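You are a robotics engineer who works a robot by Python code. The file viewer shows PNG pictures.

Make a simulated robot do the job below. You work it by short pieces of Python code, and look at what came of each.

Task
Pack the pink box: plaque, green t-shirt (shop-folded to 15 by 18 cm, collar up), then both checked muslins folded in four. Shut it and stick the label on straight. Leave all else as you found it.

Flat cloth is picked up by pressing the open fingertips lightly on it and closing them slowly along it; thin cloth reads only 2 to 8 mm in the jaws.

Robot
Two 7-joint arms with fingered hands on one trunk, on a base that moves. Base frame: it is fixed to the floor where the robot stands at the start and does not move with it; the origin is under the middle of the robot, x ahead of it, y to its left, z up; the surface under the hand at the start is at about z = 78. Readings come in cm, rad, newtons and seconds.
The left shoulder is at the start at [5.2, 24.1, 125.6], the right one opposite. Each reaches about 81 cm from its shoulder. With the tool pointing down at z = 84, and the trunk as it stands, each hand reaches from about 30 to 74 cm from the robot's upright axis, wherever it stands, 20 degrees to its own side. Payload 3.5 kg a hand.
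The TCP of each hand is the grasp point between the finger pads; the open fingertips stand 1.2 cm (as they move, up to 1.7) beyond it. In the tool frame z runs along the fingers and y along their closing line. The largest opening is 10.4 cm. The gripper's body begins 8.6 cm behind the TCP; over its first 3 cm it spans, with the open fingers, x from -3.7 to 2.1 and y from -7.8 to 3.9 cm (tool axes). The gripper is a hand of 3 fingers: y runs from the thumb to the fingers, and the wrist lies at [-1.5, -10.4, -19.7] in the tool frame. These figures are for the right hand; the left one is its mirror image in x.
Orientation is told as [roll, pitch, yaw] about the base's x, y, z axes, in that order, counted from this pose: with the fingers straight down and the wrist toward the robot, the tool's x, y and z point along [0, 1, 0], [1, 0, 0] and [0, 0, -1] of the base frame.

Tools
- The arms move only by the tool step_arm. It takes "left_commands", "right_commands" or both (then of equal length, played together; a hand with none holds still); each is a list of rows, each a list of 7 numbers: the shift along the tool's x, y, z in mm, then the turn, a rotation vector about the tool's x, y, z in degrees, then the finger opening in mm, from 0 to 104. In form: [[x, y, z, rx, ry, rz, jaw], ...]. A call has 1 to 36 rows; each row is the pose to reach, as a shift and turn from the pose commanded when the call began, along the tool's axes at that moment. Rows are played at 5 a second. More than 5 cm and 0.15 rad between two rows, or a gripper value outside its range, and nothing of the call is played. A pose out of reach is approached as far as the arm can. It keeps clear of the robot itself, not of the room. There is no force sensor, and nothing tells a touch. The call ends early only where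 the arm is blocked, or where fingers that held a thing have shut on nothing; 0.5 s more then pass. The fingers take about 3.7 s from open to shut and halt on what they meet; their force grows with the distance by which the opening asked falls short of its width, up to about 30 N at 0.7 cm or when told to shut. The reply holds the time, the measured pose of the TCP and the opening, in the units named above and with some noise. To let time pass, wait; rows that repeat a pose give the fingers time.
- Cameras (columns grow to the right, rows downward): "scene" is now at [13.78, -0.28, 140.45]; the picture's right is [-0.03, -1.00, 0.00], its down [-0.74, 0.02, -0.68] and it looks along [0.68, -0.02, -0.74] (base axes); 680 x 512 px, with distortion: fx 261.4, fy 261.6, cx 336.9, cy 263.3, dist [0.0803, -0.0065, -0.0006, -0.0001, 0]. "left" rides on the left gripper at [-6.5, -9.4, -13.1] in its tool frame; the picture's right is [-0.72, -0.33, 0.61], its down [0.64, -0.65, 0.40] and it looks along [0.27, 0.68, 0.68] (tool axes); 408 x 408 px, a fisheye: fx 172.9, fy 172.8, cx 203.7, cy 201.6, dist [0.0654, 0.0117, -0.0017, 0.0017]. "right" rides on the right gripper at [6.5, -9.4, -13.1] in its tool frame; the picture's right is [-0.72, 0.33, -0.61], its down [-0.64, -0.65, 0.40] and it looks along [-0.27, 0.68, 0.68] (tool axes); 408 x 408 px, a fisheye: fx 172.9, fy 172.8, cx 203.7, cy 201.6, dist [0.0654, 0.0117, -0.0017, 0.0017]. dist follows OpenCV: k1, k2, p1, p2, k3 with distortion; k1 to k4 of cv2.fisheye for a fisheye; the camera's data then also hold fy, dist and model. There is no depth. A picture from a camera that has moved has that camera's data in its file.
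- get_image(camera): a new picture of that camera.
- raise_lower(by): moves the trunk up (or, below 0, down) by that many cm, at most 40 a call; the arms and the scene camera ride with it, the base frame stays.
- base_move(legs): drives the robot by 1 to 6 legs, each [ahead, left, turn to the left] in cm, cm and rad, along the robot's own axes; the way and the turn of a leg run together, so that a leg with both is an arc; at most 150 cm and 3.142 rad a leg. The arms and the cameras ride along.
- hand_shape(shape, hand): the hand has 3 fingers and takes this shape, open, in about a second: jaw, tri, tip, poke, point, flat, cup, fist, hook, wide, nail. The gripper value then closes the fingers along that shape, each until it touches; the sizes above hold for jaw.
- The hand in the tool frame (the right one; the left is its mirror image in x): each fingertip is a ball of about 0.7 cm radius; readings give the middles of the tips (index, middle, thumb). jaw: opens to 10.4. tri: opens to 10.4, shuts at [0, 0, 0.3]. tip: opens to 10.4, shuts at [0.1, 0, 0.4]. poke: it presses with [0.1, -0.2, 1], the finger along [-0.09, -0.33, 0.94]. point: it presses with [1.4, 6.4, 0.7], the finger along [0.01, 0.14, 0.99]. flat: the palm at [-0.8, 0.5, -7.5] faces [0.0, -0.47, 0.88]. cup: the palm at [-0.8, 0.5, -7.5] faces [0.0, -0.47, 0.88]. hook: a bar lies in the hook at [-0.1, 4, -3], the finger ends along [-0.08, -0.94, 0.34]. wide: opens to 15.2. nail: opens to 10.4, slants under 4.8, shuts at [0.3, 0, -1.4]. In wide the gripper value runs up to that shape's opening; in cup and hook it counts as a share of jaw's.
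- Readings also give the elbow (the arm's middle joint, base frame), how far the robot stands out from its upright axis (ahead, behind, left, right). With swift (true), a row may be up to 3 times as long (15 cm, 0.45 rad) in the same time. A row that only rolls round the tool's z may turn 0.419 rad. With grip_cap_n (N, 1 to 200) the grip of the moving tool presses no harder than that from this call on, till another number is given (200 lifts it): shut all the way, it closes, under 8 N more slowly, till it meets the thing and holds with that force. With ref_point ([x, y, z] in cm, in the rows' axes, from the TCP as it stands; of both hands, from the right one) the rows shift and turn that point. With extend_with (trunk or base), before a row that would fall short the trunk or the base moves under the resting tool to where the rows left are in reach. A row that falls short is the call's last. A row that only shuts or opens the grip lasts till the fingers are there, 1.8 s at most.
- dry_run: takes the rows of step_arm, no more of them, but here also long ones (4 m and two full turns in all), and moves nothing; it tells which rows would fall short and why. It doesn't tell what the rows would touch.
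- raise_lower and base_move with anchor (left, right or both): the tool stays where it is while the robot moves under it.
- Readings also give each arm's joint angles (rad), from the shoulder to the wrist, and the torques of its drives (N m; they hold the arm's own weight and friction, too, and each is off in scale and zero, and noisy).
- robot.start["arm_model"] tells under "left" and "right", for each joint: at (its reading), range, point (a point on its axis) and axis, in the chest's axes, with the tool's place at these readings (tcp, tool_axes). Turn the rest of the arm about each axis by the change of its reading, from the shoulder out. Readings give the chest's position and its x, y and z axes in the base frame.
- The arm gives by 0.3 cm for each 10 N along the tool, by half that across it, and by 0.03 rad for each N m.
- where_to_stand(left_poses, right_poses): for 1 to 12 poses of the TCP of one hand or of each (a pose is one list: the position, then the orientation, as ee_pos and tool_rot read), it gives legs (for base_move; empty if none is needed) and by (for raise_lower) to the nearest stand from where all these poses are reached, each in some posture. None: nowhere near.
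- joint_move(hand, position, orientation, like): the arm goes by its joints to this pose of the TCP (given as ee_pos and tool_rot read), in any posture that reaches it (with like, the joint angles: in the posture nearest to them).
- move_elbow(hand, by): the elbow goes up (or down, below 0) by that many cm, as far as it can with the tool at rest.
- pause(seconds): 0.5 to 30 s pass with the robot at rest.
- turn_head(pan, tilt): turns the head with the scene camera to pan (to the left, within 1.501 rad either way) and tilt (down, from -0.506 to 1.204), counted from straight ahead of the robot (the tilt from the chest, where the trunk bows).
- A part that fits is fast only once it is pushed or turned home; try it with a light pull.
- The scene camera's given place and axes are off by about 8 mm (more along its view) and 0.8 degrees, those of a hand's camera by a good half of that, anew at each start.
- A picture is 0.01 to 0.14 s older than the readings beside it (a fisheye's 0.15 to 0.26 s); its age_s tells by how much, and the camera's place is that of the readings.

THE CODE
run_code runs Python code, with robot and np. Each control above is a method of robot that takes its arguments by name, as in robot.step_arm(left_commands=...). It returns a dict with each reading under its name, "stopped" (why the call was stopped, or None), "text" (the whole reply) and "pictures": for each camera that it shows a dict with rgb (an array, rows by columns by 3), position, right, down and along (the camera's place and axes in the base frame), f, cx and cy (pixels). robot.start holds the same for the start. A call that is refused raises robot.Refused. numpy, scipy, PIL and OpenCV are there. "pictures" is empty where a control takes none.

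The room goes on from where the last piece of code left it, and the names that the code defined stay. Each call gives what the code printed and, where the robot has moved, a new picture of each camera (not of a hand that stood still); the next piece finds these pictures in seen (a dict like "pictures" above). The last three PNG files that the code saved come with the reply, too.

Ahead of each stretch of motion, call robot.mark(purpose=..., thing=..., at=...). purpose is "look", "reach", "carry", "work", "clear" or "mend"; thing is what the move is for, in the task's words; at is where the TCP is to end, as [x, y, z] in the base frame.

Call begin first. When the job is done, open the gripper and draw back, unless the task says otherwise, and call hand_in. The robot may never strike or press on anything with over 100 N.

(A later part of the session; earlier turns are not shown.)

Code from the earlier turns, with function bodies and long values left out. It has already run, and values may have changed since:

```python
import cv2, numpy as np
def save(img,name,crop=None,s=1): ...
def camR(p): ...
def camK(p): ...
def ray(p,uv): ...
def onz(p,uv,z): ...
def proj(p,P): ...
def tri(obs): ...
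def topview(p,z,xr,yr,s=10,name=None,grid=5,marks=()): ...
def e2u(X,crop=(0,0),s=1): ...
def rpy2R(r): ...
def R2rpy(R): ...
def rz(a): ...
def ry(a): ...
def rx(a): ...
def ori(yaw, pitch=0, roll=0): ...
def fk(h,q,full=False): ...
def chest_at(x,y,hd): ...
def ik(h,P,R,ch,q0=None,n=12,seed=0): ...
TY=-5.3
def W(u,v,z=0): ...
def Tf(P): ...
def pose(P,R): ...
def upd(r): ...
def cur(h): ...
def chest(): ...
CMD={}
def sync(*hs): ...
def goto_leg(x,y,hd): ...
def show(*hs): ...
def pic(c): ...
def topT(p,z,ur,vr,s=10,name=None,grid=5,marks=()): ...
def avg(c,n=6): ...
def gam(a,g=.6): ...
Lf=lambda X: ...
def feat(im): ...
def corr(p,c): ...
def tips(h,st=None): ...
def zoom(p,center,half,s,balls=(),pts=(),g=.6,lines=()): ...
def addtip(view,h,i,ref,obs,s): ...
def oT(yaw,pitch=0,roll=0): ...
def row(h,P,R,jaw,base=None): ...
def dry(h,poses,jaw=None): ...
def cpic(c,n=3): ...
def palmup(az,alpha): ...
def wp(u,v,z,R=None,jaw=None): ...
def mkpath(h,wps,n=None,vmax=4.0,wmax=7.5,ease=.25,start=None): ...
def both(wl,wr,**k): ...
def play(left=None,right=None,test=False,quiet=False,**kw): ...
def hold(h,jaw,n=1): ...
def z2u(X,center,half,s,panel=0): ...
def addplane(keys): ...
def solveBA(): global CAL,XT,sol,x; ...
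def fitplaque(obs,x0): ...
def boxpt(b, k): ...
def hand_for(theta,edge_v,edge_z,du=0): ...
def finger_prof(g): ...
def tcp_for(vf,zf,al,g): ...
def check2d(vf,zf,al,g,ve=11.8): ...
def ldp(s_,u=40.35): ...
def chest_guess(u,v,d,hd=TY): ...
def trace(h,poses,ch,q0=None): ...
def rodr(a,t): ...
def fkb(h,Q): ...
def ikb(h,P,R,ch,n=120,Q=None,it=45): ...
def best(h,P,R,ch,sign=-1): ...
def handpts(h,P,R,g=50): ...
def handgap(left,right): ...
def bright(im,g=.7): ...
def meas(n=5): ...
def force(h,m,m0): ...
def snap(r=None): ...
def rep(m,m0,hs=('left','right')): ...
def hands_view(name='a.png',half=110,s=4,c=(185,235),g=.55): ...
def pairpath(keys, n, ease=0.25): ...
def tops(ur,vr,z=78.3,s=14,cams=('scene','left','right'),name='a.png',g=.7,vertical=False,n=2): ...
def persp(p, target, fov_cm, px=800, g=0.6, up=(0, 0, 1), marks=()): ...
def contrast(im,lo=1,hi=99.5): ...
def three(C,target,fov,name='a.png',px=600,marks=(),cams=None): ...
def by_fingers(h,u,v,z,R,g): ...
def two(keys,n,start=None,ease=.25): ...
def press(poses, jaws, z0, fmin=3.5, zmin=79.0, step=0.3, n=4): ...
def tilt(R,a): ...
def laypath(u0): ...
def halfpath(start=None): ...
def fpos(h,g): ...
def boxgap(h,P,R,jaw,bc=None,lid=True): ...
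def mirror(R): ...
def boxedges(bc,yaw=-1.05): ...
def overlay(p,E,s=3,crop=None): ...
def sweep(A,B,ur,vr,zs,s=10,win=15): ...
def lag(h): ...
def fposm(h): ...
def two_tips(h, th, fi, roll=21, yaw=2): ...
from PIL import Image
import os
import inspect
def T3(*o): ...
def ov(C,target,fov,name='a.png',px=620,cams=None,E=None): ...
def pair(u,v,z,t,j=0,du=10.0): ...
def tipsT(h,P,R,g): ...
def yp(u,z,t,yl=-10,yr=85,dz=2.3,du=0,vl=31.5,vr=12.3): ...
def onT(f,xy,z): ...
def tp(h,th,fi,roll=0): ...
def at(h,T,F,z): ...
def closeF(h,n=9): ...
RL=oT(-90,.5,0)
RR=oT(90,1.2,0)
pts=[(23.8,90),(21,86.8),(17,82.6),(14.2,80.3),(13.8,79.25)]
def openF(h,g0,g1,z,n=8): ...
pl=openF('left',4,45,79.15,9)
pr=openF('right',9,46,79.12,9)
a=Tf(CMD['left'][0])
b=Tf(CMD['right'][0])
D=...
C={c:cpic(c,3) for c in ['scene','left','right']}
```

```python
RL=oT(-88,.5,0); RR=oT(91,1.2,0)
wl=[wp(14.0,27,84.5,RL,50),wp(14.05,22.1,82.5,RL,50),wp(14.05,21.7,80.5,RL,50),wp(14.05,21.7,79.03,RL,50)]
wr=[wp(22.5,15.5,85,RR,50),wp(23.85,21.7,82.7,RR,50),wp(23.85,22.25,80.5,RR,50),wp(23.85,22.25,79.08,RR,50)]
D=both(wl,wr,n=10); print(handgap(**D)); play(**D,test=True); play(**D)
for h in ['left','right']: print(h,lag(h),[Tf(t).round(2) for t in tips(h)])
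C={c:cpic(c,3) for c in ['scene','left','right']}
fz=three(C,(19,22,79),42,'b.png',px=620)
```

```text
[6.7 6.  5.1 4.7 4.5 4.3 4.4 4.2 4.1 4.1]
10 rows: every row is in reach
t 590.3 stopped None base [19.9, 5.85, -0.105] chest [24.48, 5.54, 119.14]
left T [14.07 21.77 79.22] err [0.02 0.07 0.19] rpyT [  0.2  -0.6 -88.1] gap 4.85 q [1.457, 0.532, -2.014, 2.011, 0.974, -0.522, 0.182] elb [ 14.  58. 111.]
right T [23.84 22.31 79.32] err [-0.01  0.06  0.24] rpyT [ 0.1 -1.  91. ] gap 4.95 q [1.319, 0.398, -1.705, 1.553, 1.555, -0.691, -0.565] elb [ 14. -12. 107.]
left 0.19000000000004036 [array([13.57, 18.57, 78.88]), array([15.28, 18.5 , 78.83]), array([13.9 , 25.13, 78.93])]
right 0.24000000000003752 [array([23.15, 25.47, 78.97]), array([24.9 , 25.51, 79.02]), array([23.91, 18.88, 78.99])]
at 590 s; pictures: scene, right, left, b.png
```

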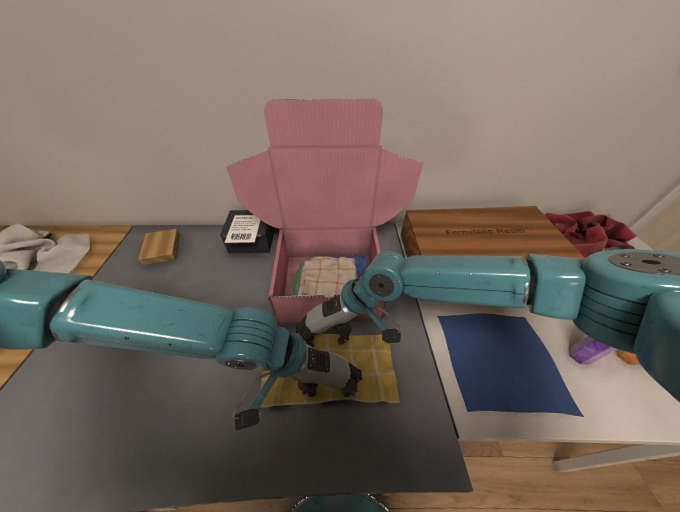

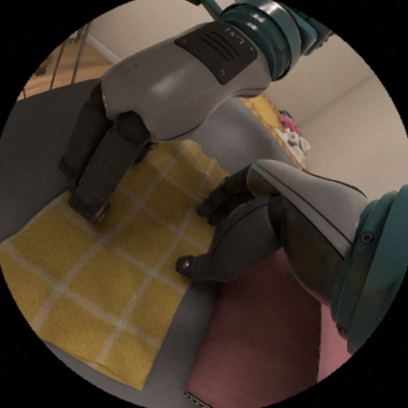

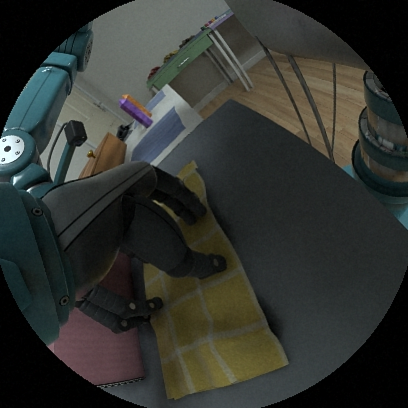

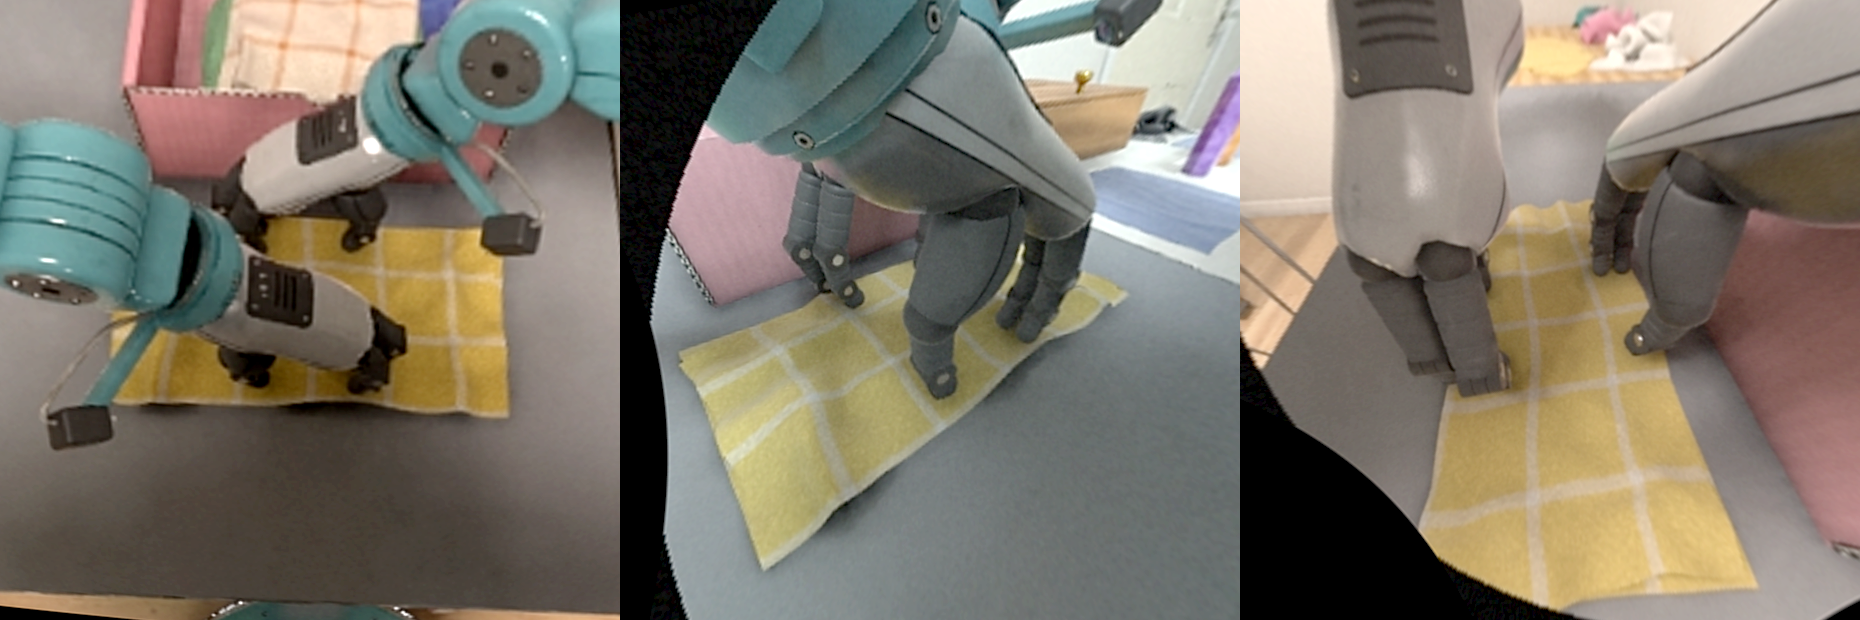

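```python
play(left=hold('left',0),right=hold('right',0),quiet=True)
robot.mark(purpose='work',thing='yellow checked muslin',at=list(W(24,19,103)))
D=both([wp(14.05,21.7,85.5,RL,0)],[wp(23.85,22.25,85.5,RR,0)],n=5); play(**D)
C={c:cpic(c,3) for c in ['scene','left','right']}
fz=three(C,(19,22,81),42,'b.png',px=620)
```

```text
t 594.9 stopped None base [19.9, 5.85, -0.105] chest [24.54, 5.54, 119.18]
left T [14.13 21.83 85.53] err [0.08 0.13 0.03] rpyT [  0.1  -0.6 -88. ] gap 0.0 q [1.597, 0.572, -1.962, 2.142, 1.108, -0.6, 0.192] elb [ 15.  59. 115.]
right T [23.78 22.24 85.56] err [-0.07 -0.01  0.06] rpyT [ 0.2 -1.1 91. ] gap 0.0 q [1.438, 0.442, -1.672, 1.684, 1.58, -0.766, -0.456] elb [ 15. -14. 111.]
at 595 s; pictures: scene, right, left, b.png
```

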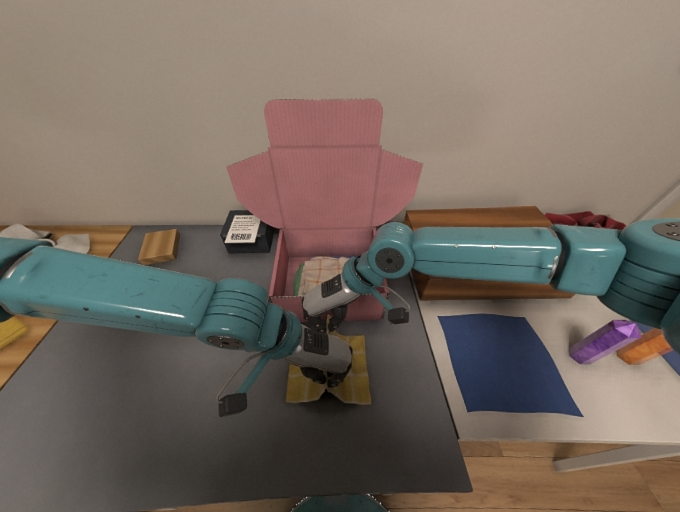

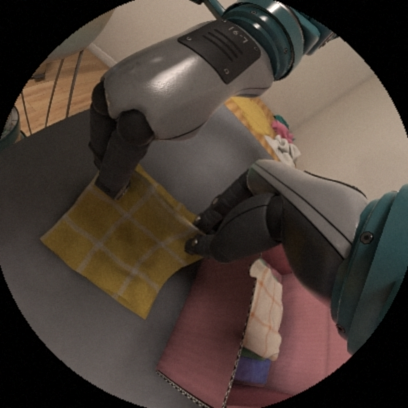

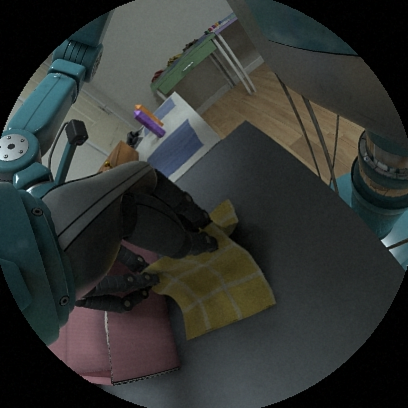

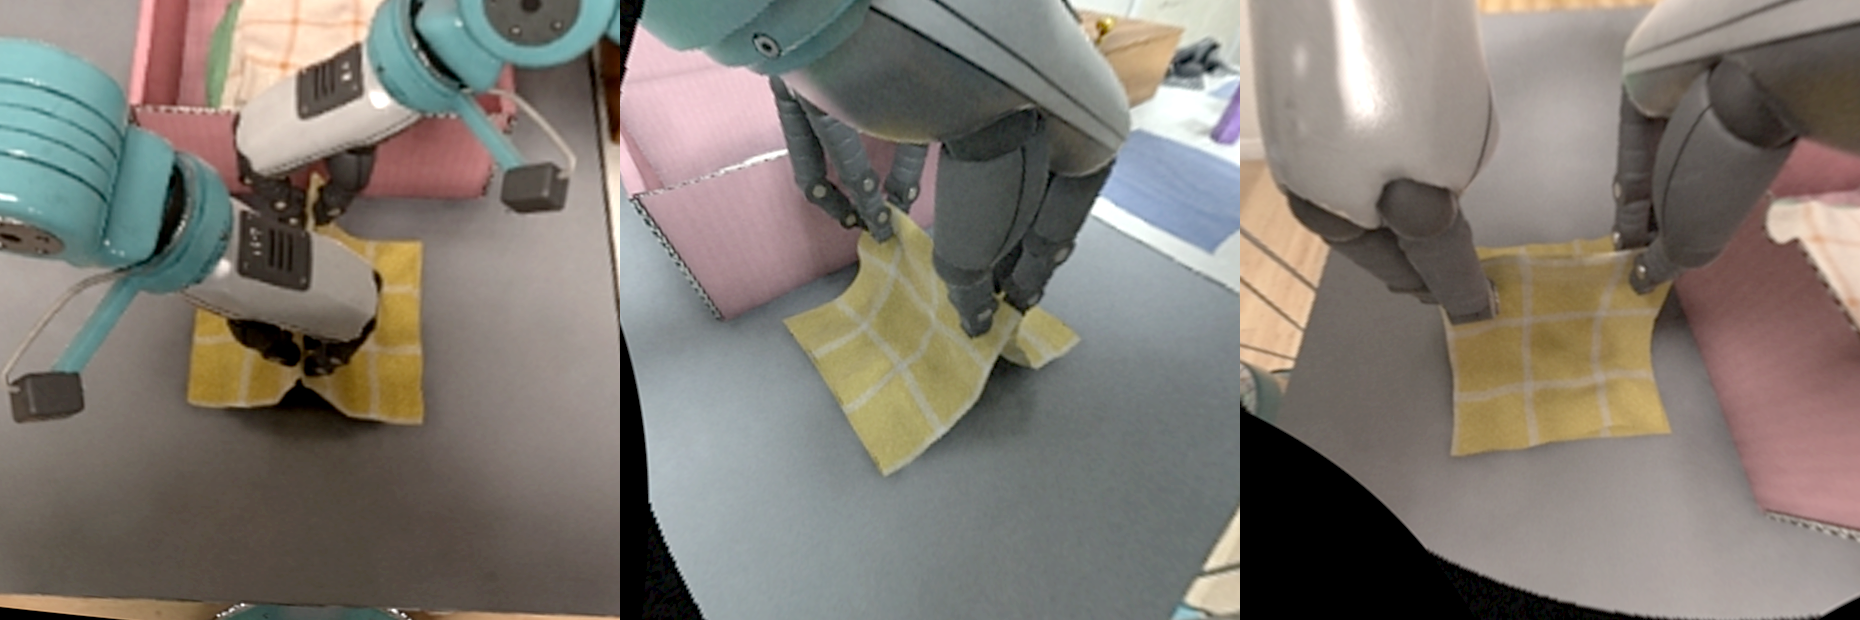

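```python
def pair2(u,v,z,t,j=0):
    return wp(u,v,z,tilt(oT(-90,0,0),t),j), wp(u+9.85,v,z,tilt(oT(88,0,0),t),j)
robot.mark(purpose='carry',thing='yellow checked muslin',at=list(W(39.6,26,84.5)))
pts=[(14.5,21.7,92.5,-2),(16,20.8,100,-5),(21,18.8,102.8,0),(29,16.3,102.8,10),(34.0,15.2,101.5,16),(34.7,15.1,97.5,18)]
wl,wr=zip(*[pair2(*p) for p in pts]); D=both(list(wl),list(wr),vmax=2.6)
print(len(D['left']),handgap(**D).min(),[np.array([boxgap(h,*r) for r in D[h]]).min(0) for h in D]); play(**D,test=True)
pts2=[(34.7,15.8,94,18),(34.7,18.5,91,18),(34.7,22.3,87.4,18),(34.7,26,84.7,18)]
wl,wr=zip(*[pair2(*p) for p in pts+pts2]); D2=both(list(wl),list(wr),vmax=2.6); play(**D2,test=True); print([np.array([boxgap(h,*r) for r in D2[h]]).min(0) for h in D2])
```

```text
20 2.9 [array([ 8.47, 15.9 ,  8.41, 14.42]), array([3.94, 7.25, 9.1 , 4.54])]
20 rows: every row is in reach
29 rows: every row is in reach
[array([ 1.31,  1.78,  5.71, 14.42]), array([3.93, 1.15, 6.65, 4.54])]
at 595 s; pictures: scene
```

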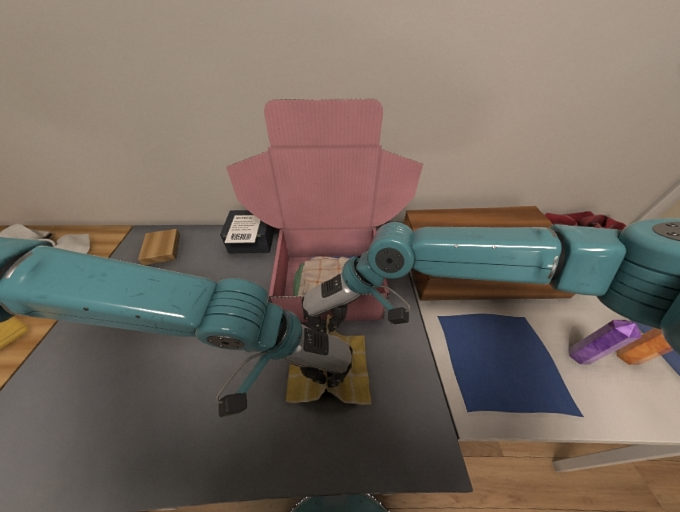

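```python
play(**D)
C={c:cpic(c,4) for c in ['scene','left','right']}
fz=three(C,(40,19,87),45,'b.png',px=620)
```

```text
t 599.4 stopped None base [19.9, 5.85, -0.105] chest [24.56, 5.54, 119.11]
left T [34.83 15.2  97.58] err [0.13 0.1  0.08] rpyT [ 17.9  -0.2 -89.9] gap 0.0 q [1.801, 0.286, -1.765, 1.503, 1.646, -0.698, -0.456] elb [ 18.  50. 121.]
right T [44.53 15.14 97.53] err [-0.02  0.04  0.03] rpyT [-17.8  -0.5  88.2] gap 0.0 q [1.609, 0.361, -1.45, 1.093, 1.796, -0.963, -1.033] elb [ 17. -12. 116.]
at 600 s; pictures: scene, right, left, b.png
```

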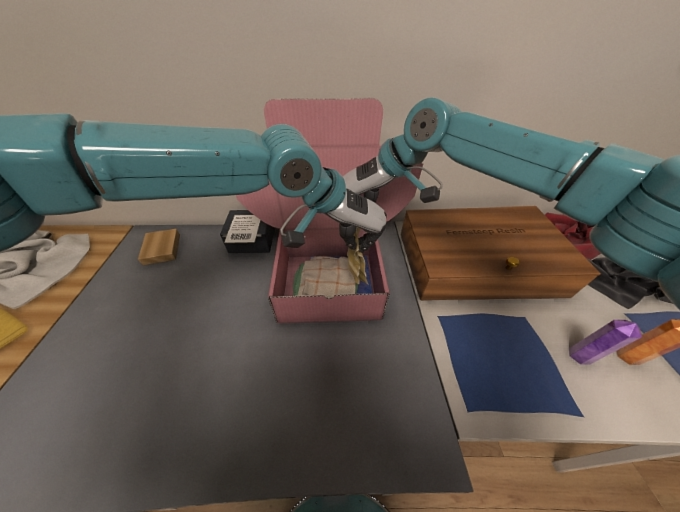

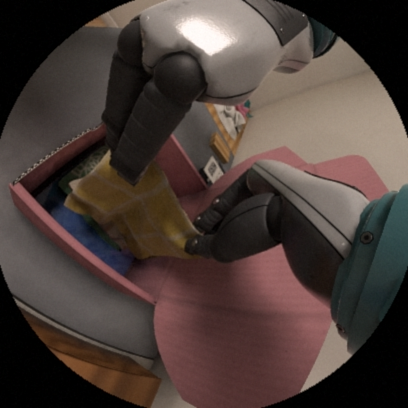

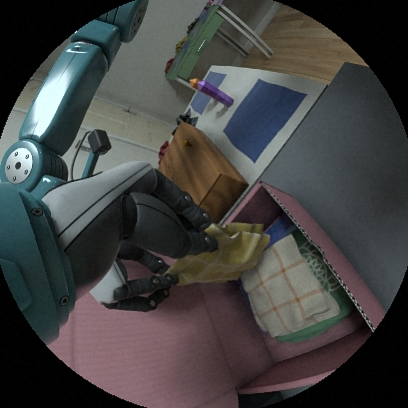

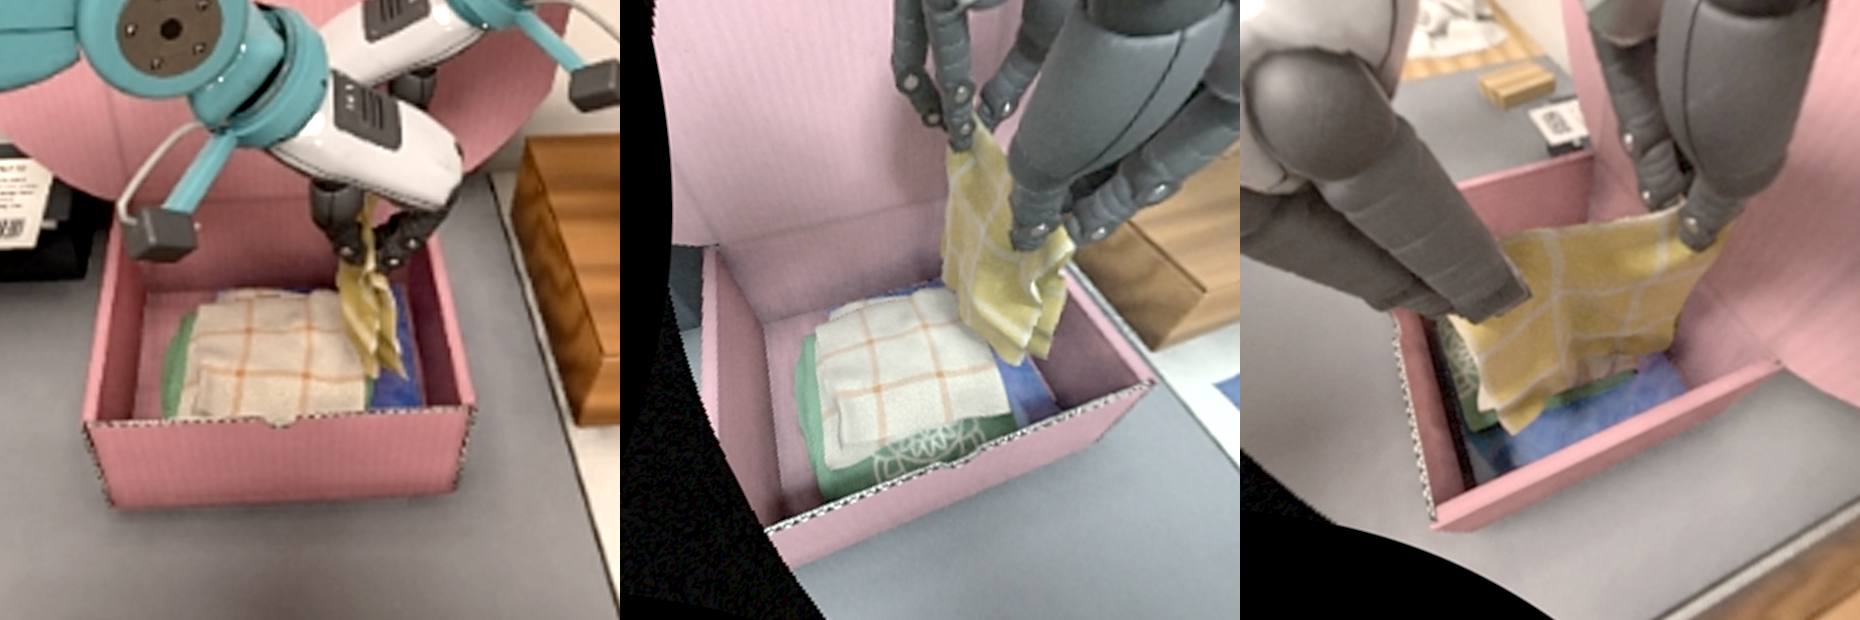

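```python
print('hem near R',T3(fz[0]((404,378)),fz[1]((1047-620,358)),fz[2]((1510-1240,435))))
print('hem near L',T3(fz[0]((376,378)),fz[1]((1018-620,365))))
for a,b in [((247,335),(868,340)),((309,333),(930,328)),((243,374),(876,388)),((309,378),(945,375))]: print('white',T3(fz[0](a),fz[1]((b[0]-620,b[1]))))
```

```text
hem near R (array([34.34, 12.44, 85.43]), array([0.33, 0.21, 0.19]))
hem near L (array([34.12, 14.79, 86.07]), array([0.04, 0.04]))
white (array([42.81, 23.69, 81.4 ]), array([0.13, 0.13]))
white (array([40.03, 18.98, 84.49]), array([0.1, 0.1]))
white (array([37.41, 24.13, 83.1 ]), array([0.07, 0.07]))
white (array([36.18, 19.25, 83.89]), array([0.03, 0.03]))
at 600 s; pictures: none, as the robot has not moved
```

```python
pts2=[(34.6,16.2,94.5,18),(34.5,18.8,91.4,18),(34.5,22.5,87.9,18),(34.5,26,85.0,18)]
wl,wr=zip(*[pair2(*p) for p in pts2]); D=both(list(wl),list(wr),vmax=2.0); print(len(D['left']),[np.array([boxgap(h,*r) for r in D[h]]).min(0) for h in D])
play(**D); print(lag('left'),lag('right'))
C={c:cpic(c,4) for c in ['scene','left','right']}
fz=three(C,(40,21,85),45,'b.png',px=620)
```

```text
12 [array([ 1.11,  1.9 ,  6.2 , 14.43]), array([5.66, 1.15, 7.11, 4.55])]
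t 602.4 stopped None base [19.9, 5.85, -0.105] chest [24.54, 5.53, 119.18]
left T [34.57 26.1  84.93] err [ 0.07  0.1  -0.07] rpyT [ 17.9  -0.2 -90. ] gap 0.0 q [1.578, 0.543, -1.873, 1.566, 1.611, -0.499, -0.719] elb [ 15.  58. 114.]
right T [44.28 25.96 85.02] err [-0.07 -0.04  0.02] rpyT [-17.7  -0.5  88.3] gap 0.0 q [1.391, -0.045, -1.44, 0.627, 1.714, -0.794, -1.192] elb [ 16.   1. 110.]
-0.06999999999996476 0.020000000000024443
at 603 s; pictures: scene, right, left, b.png
```

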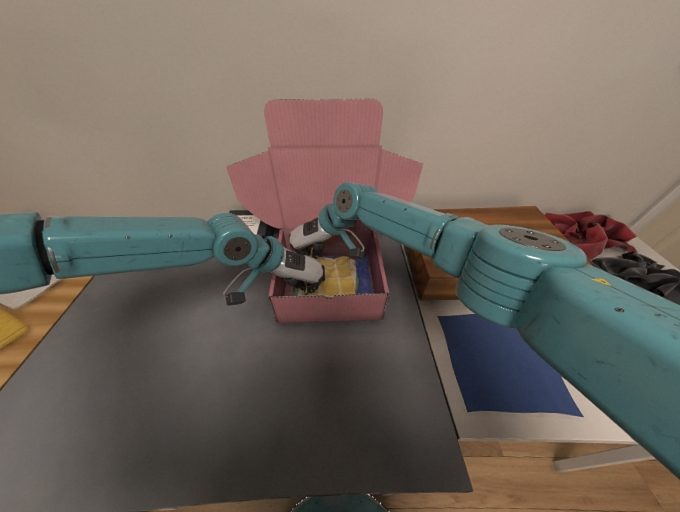

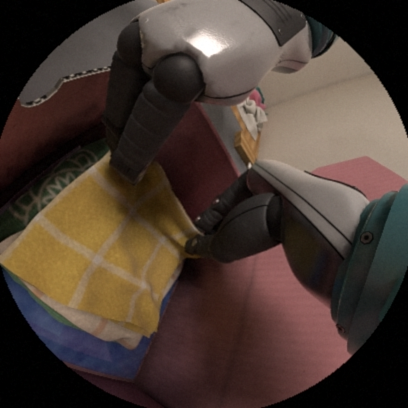

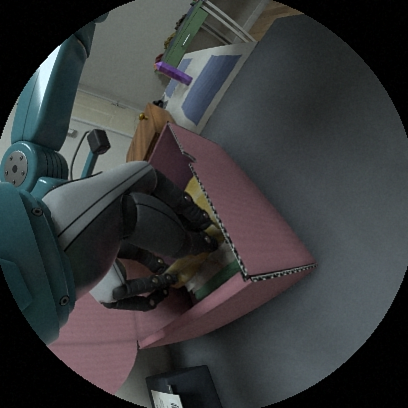

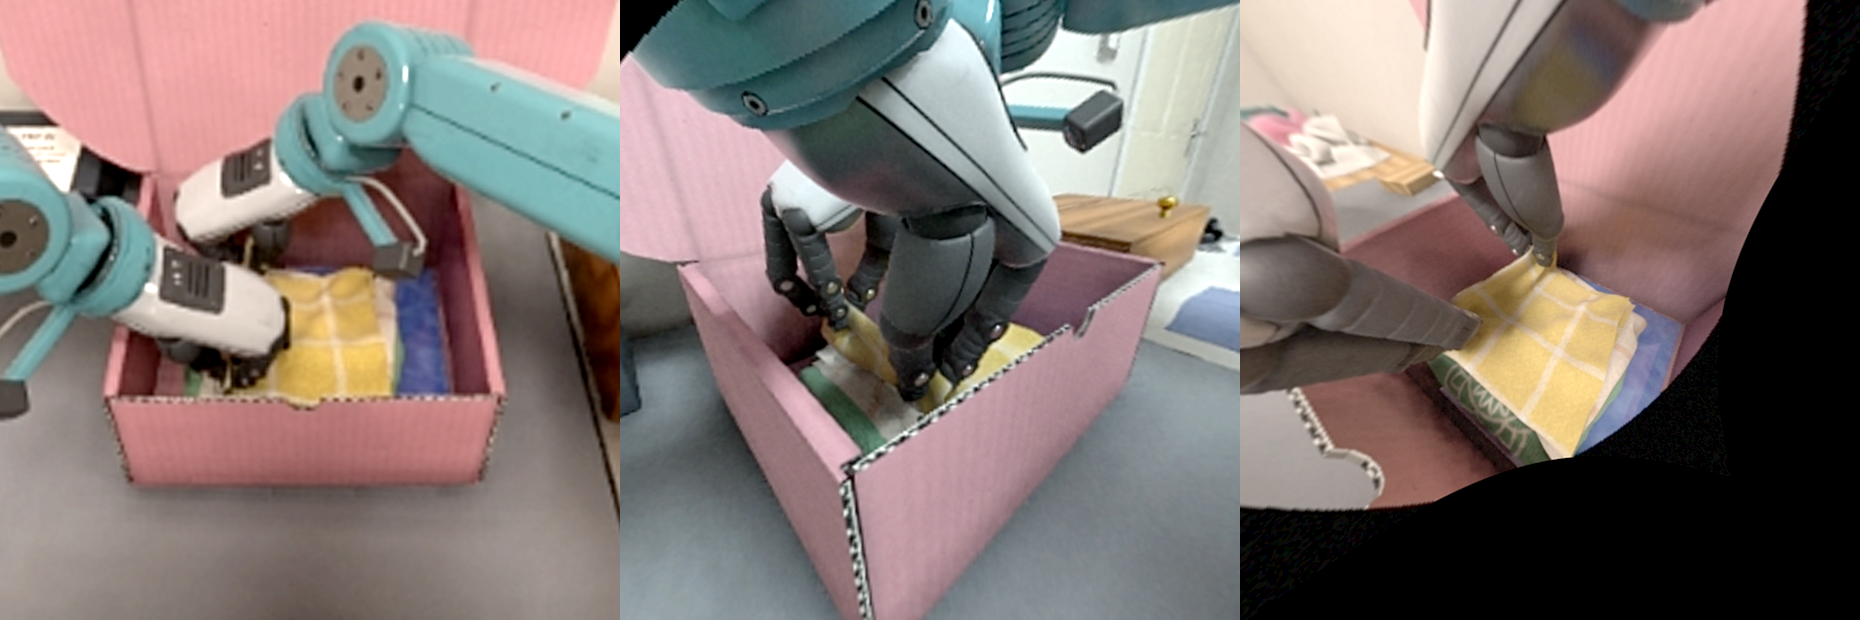

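```python
robot.mark(purpose='clear',thing='yellow checked muslin',at=list(W(39,25,93)))
a,b=pair2(34.5,26,84.7,18,12); play(left=[a],right=[b],quiet=True)
pts=[(34.5,26.4,85.3,18,12),(34.5,26.8,87.2,18,12),(34.3,26.3,93,16,16)]
wl,wr=zip(*[pair2(*p) for p in pts]); D=both(list(wl),list(wr),n=6); print([np.array([boxgap(h,*r) for r in D[h]]).min(0) for h in D])
play(**D)
C={c:cpic(c,4) for c in ['scene','left','right']}
fz=three(C,(40,21.5,84),42,'b.png',px=620)
```

```text
[array([ 1.12,  1.69, 10.82, 14.62]), array([5.85, 0.8 , 8.03, 4.72])]
t 605.1 stopped None base [19.9, 5.85, -0.105] chest [24.57, 5.53, 119.09]
left T [34.3  26.44 93.01] err [0.   0.14 0.01] rpyT [ 16.1  -0.2 -89.8] gap 1.66 q [1.731, 0.597, -1.81, 1.66, 1.726, -0.654, -0.686] elb [ 15.  59. 119.]
right T [44.11 26.28 92.99] err [-0.04 -0.02 -0.01] rpyT [-16.   -0.5  88.2] gap 1.52 q [1.546, 0.016, -1.468, 0.777, 1.745, -0.901, -1.018] elb [ 18.  -1. 114.]
at 605 s; pictures: scene, right, left, b.png
```

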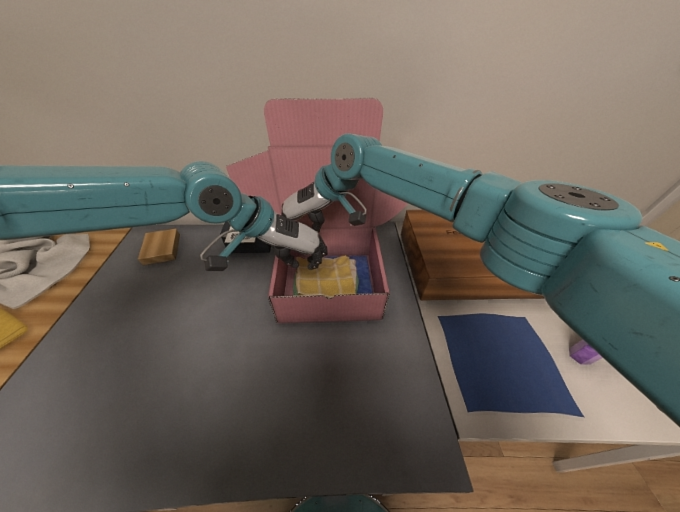

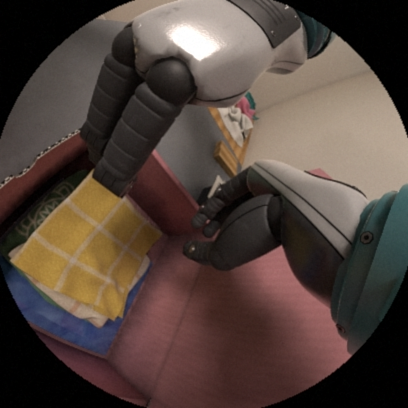

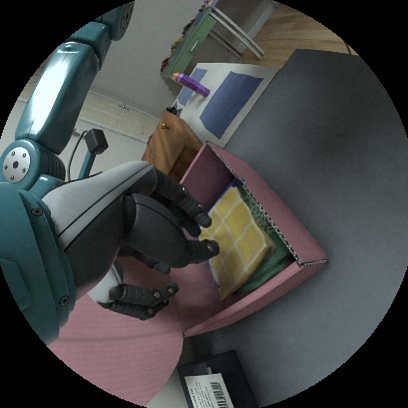

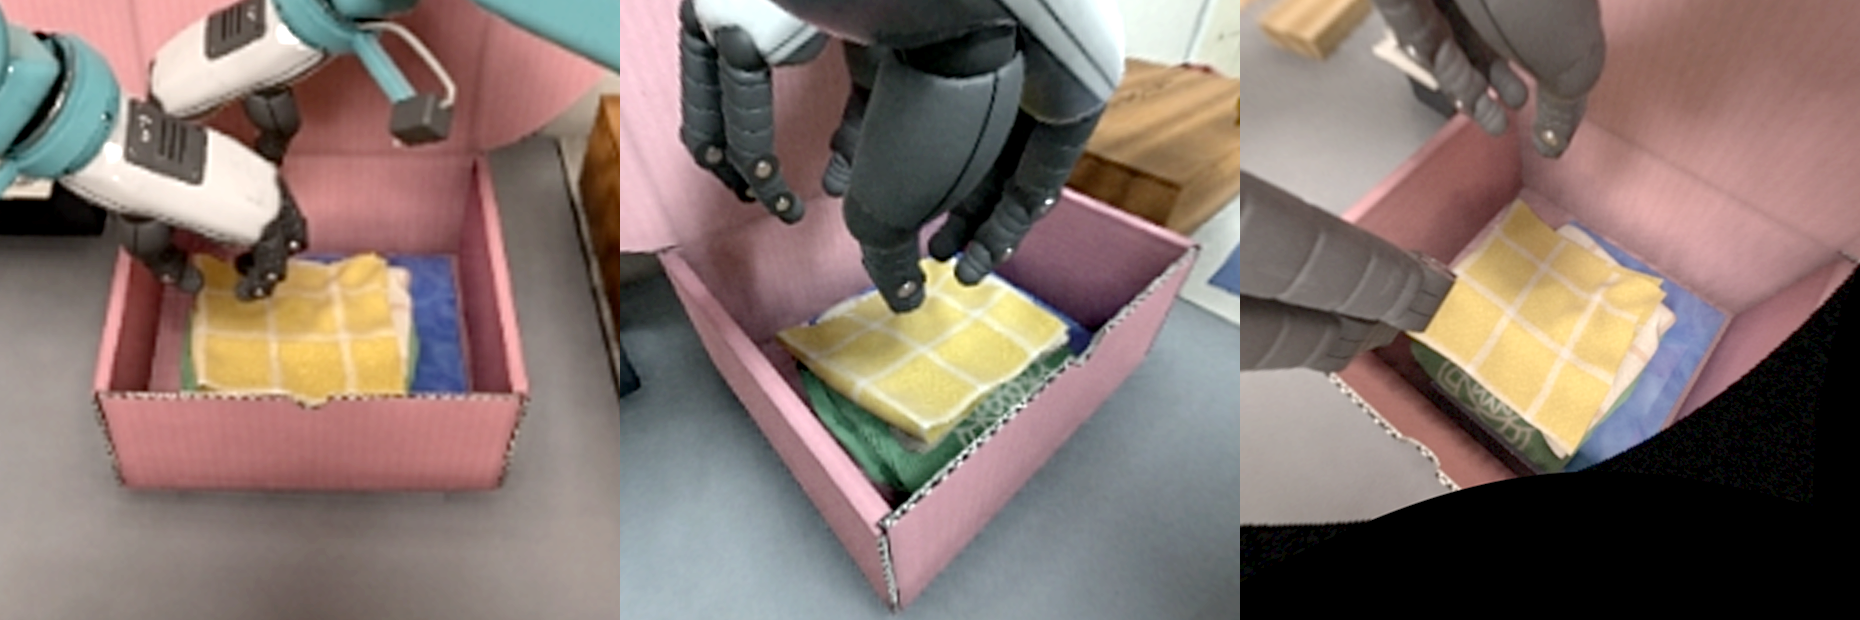

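```python
C={c:cpic(c,8) for c in ['scene','left','right']}
fz=three(C,(46,12,80),16,'b.png',px=900,cams=['scene','right'])
```

```text
at 605 s; pictures: b.png
```

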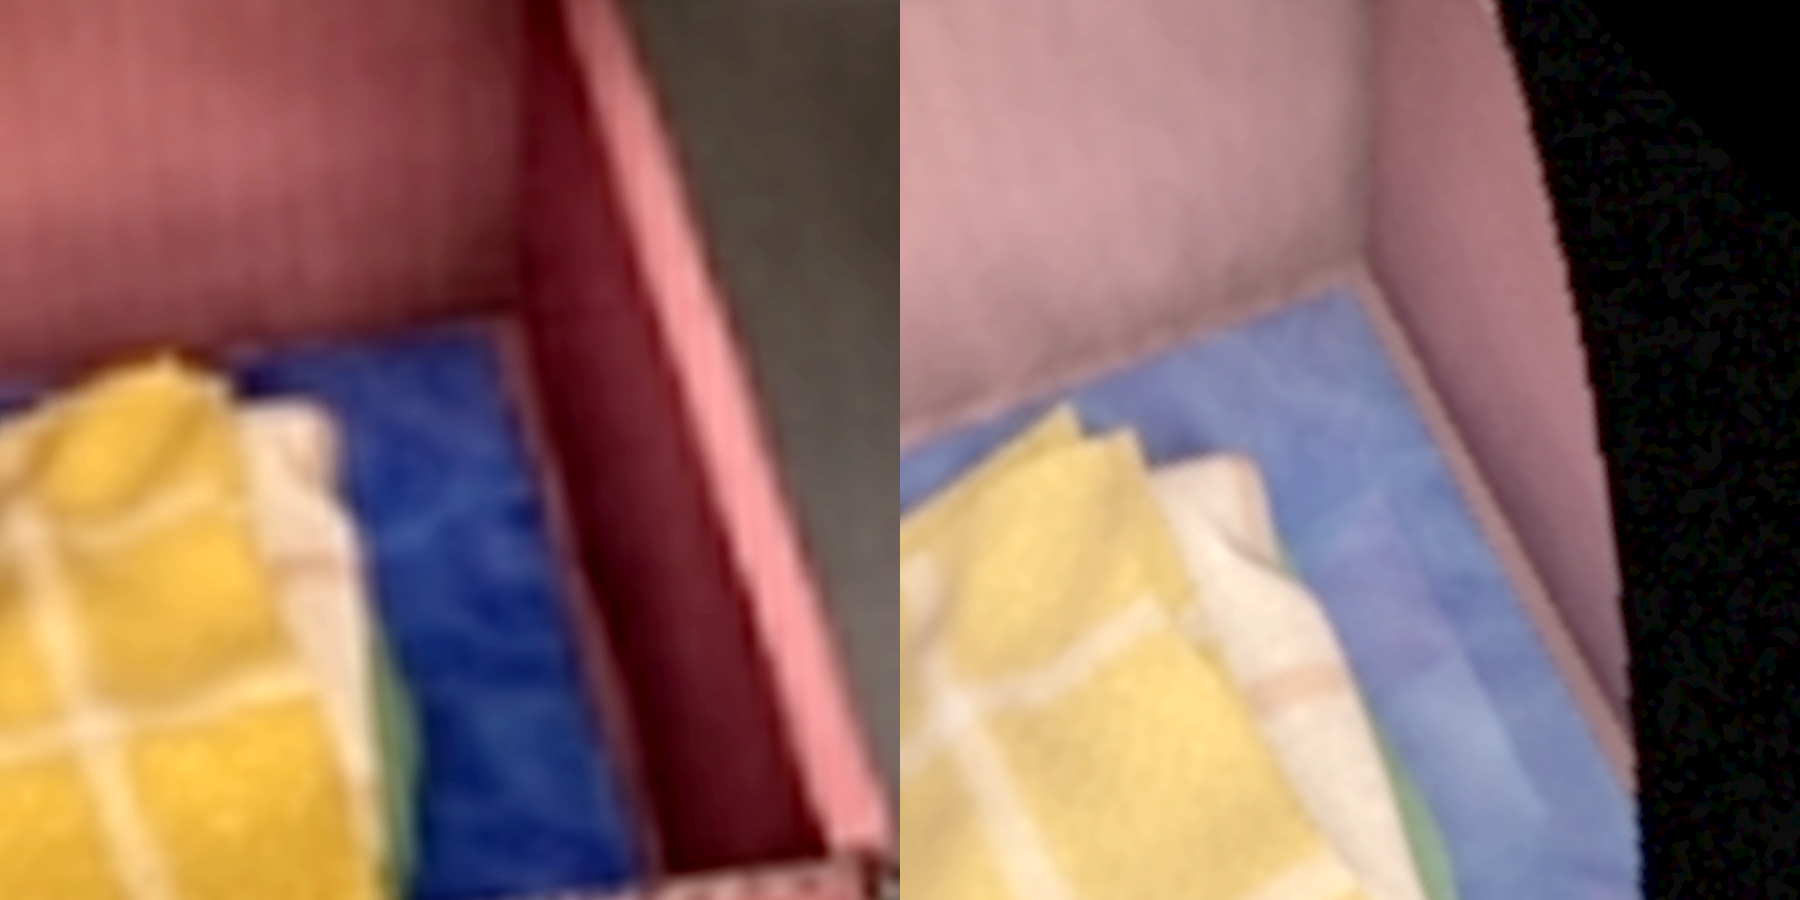

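```python
BX=dict(c=np.array([40.46,21.35]),yaw=-1.05,hx=10.2,hz=88.6,hy=11.2,L=21.0,F=9.3)
def Bv(d): return rz(TY)@rz(BX['yaw'])@np.array(d,float)
def Bp(p): 
    q=rz(BX['yaw'])@np.array([p[0],p[1],0.]); return W(BX['c'][0]+q[0],BX['c'][1]+q[1],p[2])
def lidf(th):
    t=np.radians(th); return np.array([BX['hx'],0,BX['hz']]),np.array([-np.sin(t),0,np.cos(t)]),np.array([-np.cos(t),0,-np.sin(t)])
def wingpose(h,th,ph,al,be,s0=11.2,w0=7.7,back=0,jaw=0):
    sg=1 if h=='left' else -1; H,s,n=lidf(th); e=np.array([0,sg,0.]); p,a_,b=np.radians([ph,al,be])
    w=e*np.cos(p)+n*np.sin(p); m=e*np.sin(p)-n*np.cos(p)
    a=-(w*np.cos(b)+s*np.sin(b)); z=a*np.cos(a_)+m*np.sin(a_); y=m*np.cos(a_)-a*np.sin(a_)
    P=H+e*BX['hy']+s*s0+w*w0-a*back-z*.35
    z=Bv(z); y=Bv(y); return (Bp(P),np.c_[np.cross(y,z),y,z],jaw)
def lidpts(th,ph=0,pf=0):
    H,s,n=lidf(th); o=[]
    for sg in (1,-1):
        e=np.array([0,sg,0.]); p=np.radians(ph if np.isscalar(ph) else ph[0 if sg>0 else 1]); w=e*np.cos(p)+n*np.sin(p)
        for a,b in [(0.6,0),(1.4,2.7),(3.2,5.3),(5.8,7.4),(9.2,9.2),(13,9.2),(17,9.2),(19,4.6),(21,0),(14,0),(7,0)]: o.append(H+e*BX['hy']+s*a+w*b)
        f=s*np.cos(np.radians(pf))+n*np.sin(np.radians(pf))
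        for a,b in [(0,10.4),(6.8,10.4),(9.3,8),(9.3,0),(0,0)]: o.append(H+s*BX['L']+f*a+e*b)
    return [Tf(Bp(p)) for p in o]
ch=chest()
for th,ph,al,be in [(0,0,15,40),(0,30,5,40),(0,60,-10,40),(0,95,-25,40),(20,95,-25,47),(42,95,-25,55)]:
    a=wingpose('left',th,ph,al,be); b=wingpose('right',th,ph,al,be)
    A=best('left',a[0],a[1],ch); B=best('right',b[0],b[1],ch)
    print(th,ph,Tf(a[0]).round(1),Tf(b[0]).round(1),handgap([a],[b]),round(A[0],2),round(B[0],2),boxgap('left',*a,lid=False).round(1))
fz=three(C,(48,22,100),75,'b.png',px=620,marks=lidpts(0))
```

```text
0 0 [ 50.9  40.3 100. ] [ 50.2   2.  100. ] [35.] 1.17 1.15 [21.9 11.7 30.9 10.1]
0 30 [ 47.   39.3 100. ] [ 46.3   3.2 100. ] [30.1] 0.77 0.74 [18.3 11.3 30.2 10.4]
0 60 [ 44.1  36.5 100. ] [ 43.5   6.1 100. ] [20.7] 0.62 0.59 [16.5 10.3 27.5 11.4]
0 95 [ 42.9  32.  100. ] [ 42.5  10.7 100. ] [5.] 0.3 0.26 [14.9  9.7 23.5 12. ]
20 95 [39.5 32.  96.6] [39.1 10.7 96.6] [5.3] 0.41 0.36 [ 9.1  6.5 22.  11.9]
42 95 [37.3 32.1 91.9] [37.  10.8 91.9] [5.7] 0.3 0.27 [ 2.9  1.8 19.8 11.8]
at 605 s; pictures: b.png
```

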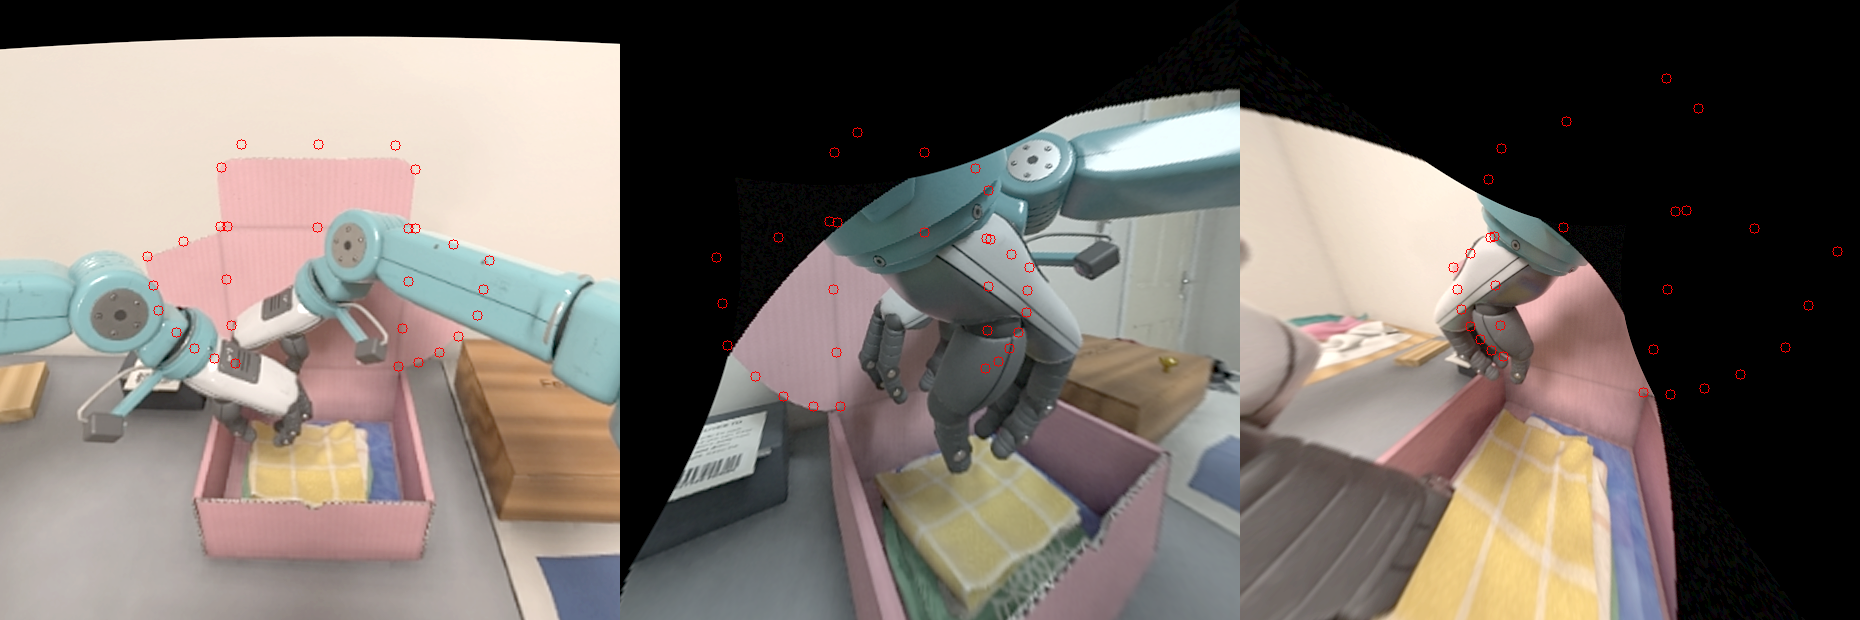

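```python
BX['F']=7.8
from scipy.spatial.transform import Rotation as Rot, Slerp
def mixR(R0,R1,t): return Slerp([0,1],Rot.from_matrix([R0,R1]))(t).as_matrix()
def platepts(th,ph=0,pf=0,d=.7,parts='lwf'):
    H,s,n=lidf(th); o=[]
    if 'l' in parts: o+=[H+s*a+np.array([0,b,0]) for a in np.arange(0,21.1,d) for b in np.arange(-11.2,11.3,d)]
    if 'w' in parts:
        for k,sg in enumerate((1,-1)):
            e=np.array([0,sg,0.]); p=np.radians(ph if np.isscalar(ph) else ph[k]); w=e*np.cos(p)+n*np.sin(p)
            for a in np.arange(.6,21.1,d):
                wm=np.interp(a,[.6,1.4,3.2,5.8,9.2,17,21],[0,2.7,5.3,7.4,9.2,9.2,0]); o+=[H+e*BX['hy']+s*a+w*b for b in np.linspace(0,wm,int(wm/d)+2)]
    if 'f' in parts:
        f=s*np.cos(np.radians(pf))+n*np.sin(np.radians(pf)); F=BX['F']
        o+=[H+s*BX['L']+f*a+np.array([0,b,0]) for a in np.linspace(0,F,12) for b in np.linspace(-10.4,10.4,30) if not(a>F-1.2 and abs(b)>9.3)]
    return np.array([Bp(p) for p in o])
def fine(h,P,R,g):
    s=1 if h=='right' else -1; y=g/20+.7; L=[]
    for x in (.6,-1.1):
        L+=[([x*s,y,.35],.72),([x*s*1.1,y+.55,-.7],.75),([x*s*1.15,2.3+.72*g/20,-2.4],.9),([x*s*1.2,2.6+.45*g/20,-4.6],.95),([x*s*1.2,2.7+.15*g/20,-7],1.1)]
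    L+=[([0,-y,.3],.72),([0,-y-.6,-.7],.8),([0,-2.4-.72*g/20,-2.6],.95),([0,-3.2-.45*g/20,-5],1.3),([0,-3.6-.2*g/20,-7.5],1.6)]
    L+=[([-.3*s,1.5,-8.5],2.4),([0,-3,-10.5],2.8),([-1*s,-5,-13],3.3),([-1.5*s,-10.4,-19.7],5.5),([6.5*s,-9.4,-13.1],2.3),([3*s,-8,-14.5],1.2)]
    return np.array([P+R@np.array(a) for a,b in L]),np.array([b for a,b in L])
def pgap(h,row,pts,skip=()):
    a,r=fine(h,*row); d=(np.linalg.norm(a[:,None]-pts[None],axis=2).min(1)-r)
    for i in skip: d[i]=99
    return round(float(d.min()),1),int(d.argmin())
PP=platepts(0)
W_={}
for h,vs in [('left',(33,41.5,47.5)),('right',(17,5,-4.5))]:
    g=wingpose(h,0,0,15,40,back=5,jaw=36); R0=CMD[h][1]; u0=Tf(CMD[h][0])[0]
    us=(35.5,39,44.5) if h=='left' else (43,42.5,44.5)
    W_[h]=[wp(us[0],vs[0],97,mixR(R0,g[1],.2),22),wp(us[1],vs[1],101,mixR(R0,g[1],.55),30),wp(us[2],vs[2],104,mixR(R0,g[1],.9),36),g]
D=both(W_['left'],W_['right'],vmax=3.6); print(len(D['left']),handgap(**D).min())
for h in D: print(h,[pgap(h,r,PP)[0] for r in D[h]],Tf(D[h][-1][0]))
play(**D,test=True)
```

```text
21 3.5
left [14.5, 14.4, 14.2, 13.9, 13.2, 12.4, 11.6, 10.7, 9.8, 8.8, 7.9, 7.3, 7.2, 7.2, 6.9, 6.2, 4.6, 3.1, 2.6, 2.6, 2.3] [ 50.99  44.15 103.23]
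right [4.7, 4.8, 4.9, 5.1, 5.1, 4.9, 4.6, 4.4, 4.2, 4.0, 3.8, 3.6, 3.5, 4.4, 4.9, 5.1, 4.4, 3.0, 2.6, 2.6, 2.3] [ 50.15  -1.82 103.23]
21 rows: every row is in reach
at 605 s; pictures: scene
```

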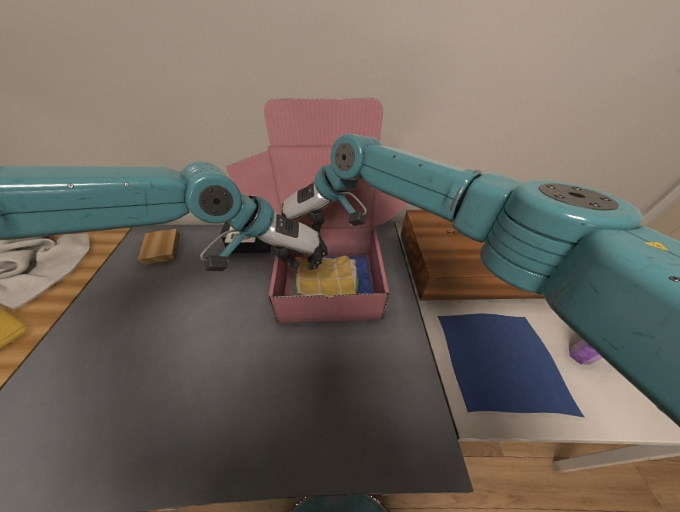

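```python
fz=three(C,(15,-38,88),50,'b.png',px=800,cams=['scene','left'])
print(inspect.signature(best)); b=wingpose('right',0,0,15,40,back=5); print(best('right',b[0],b[1],chest()))
```

```text
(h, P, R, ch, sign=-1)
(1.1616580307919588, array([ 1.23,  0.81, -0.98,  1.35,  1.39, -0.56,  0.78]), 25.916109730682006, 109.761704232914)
at 605 s; pictures: b.png
```

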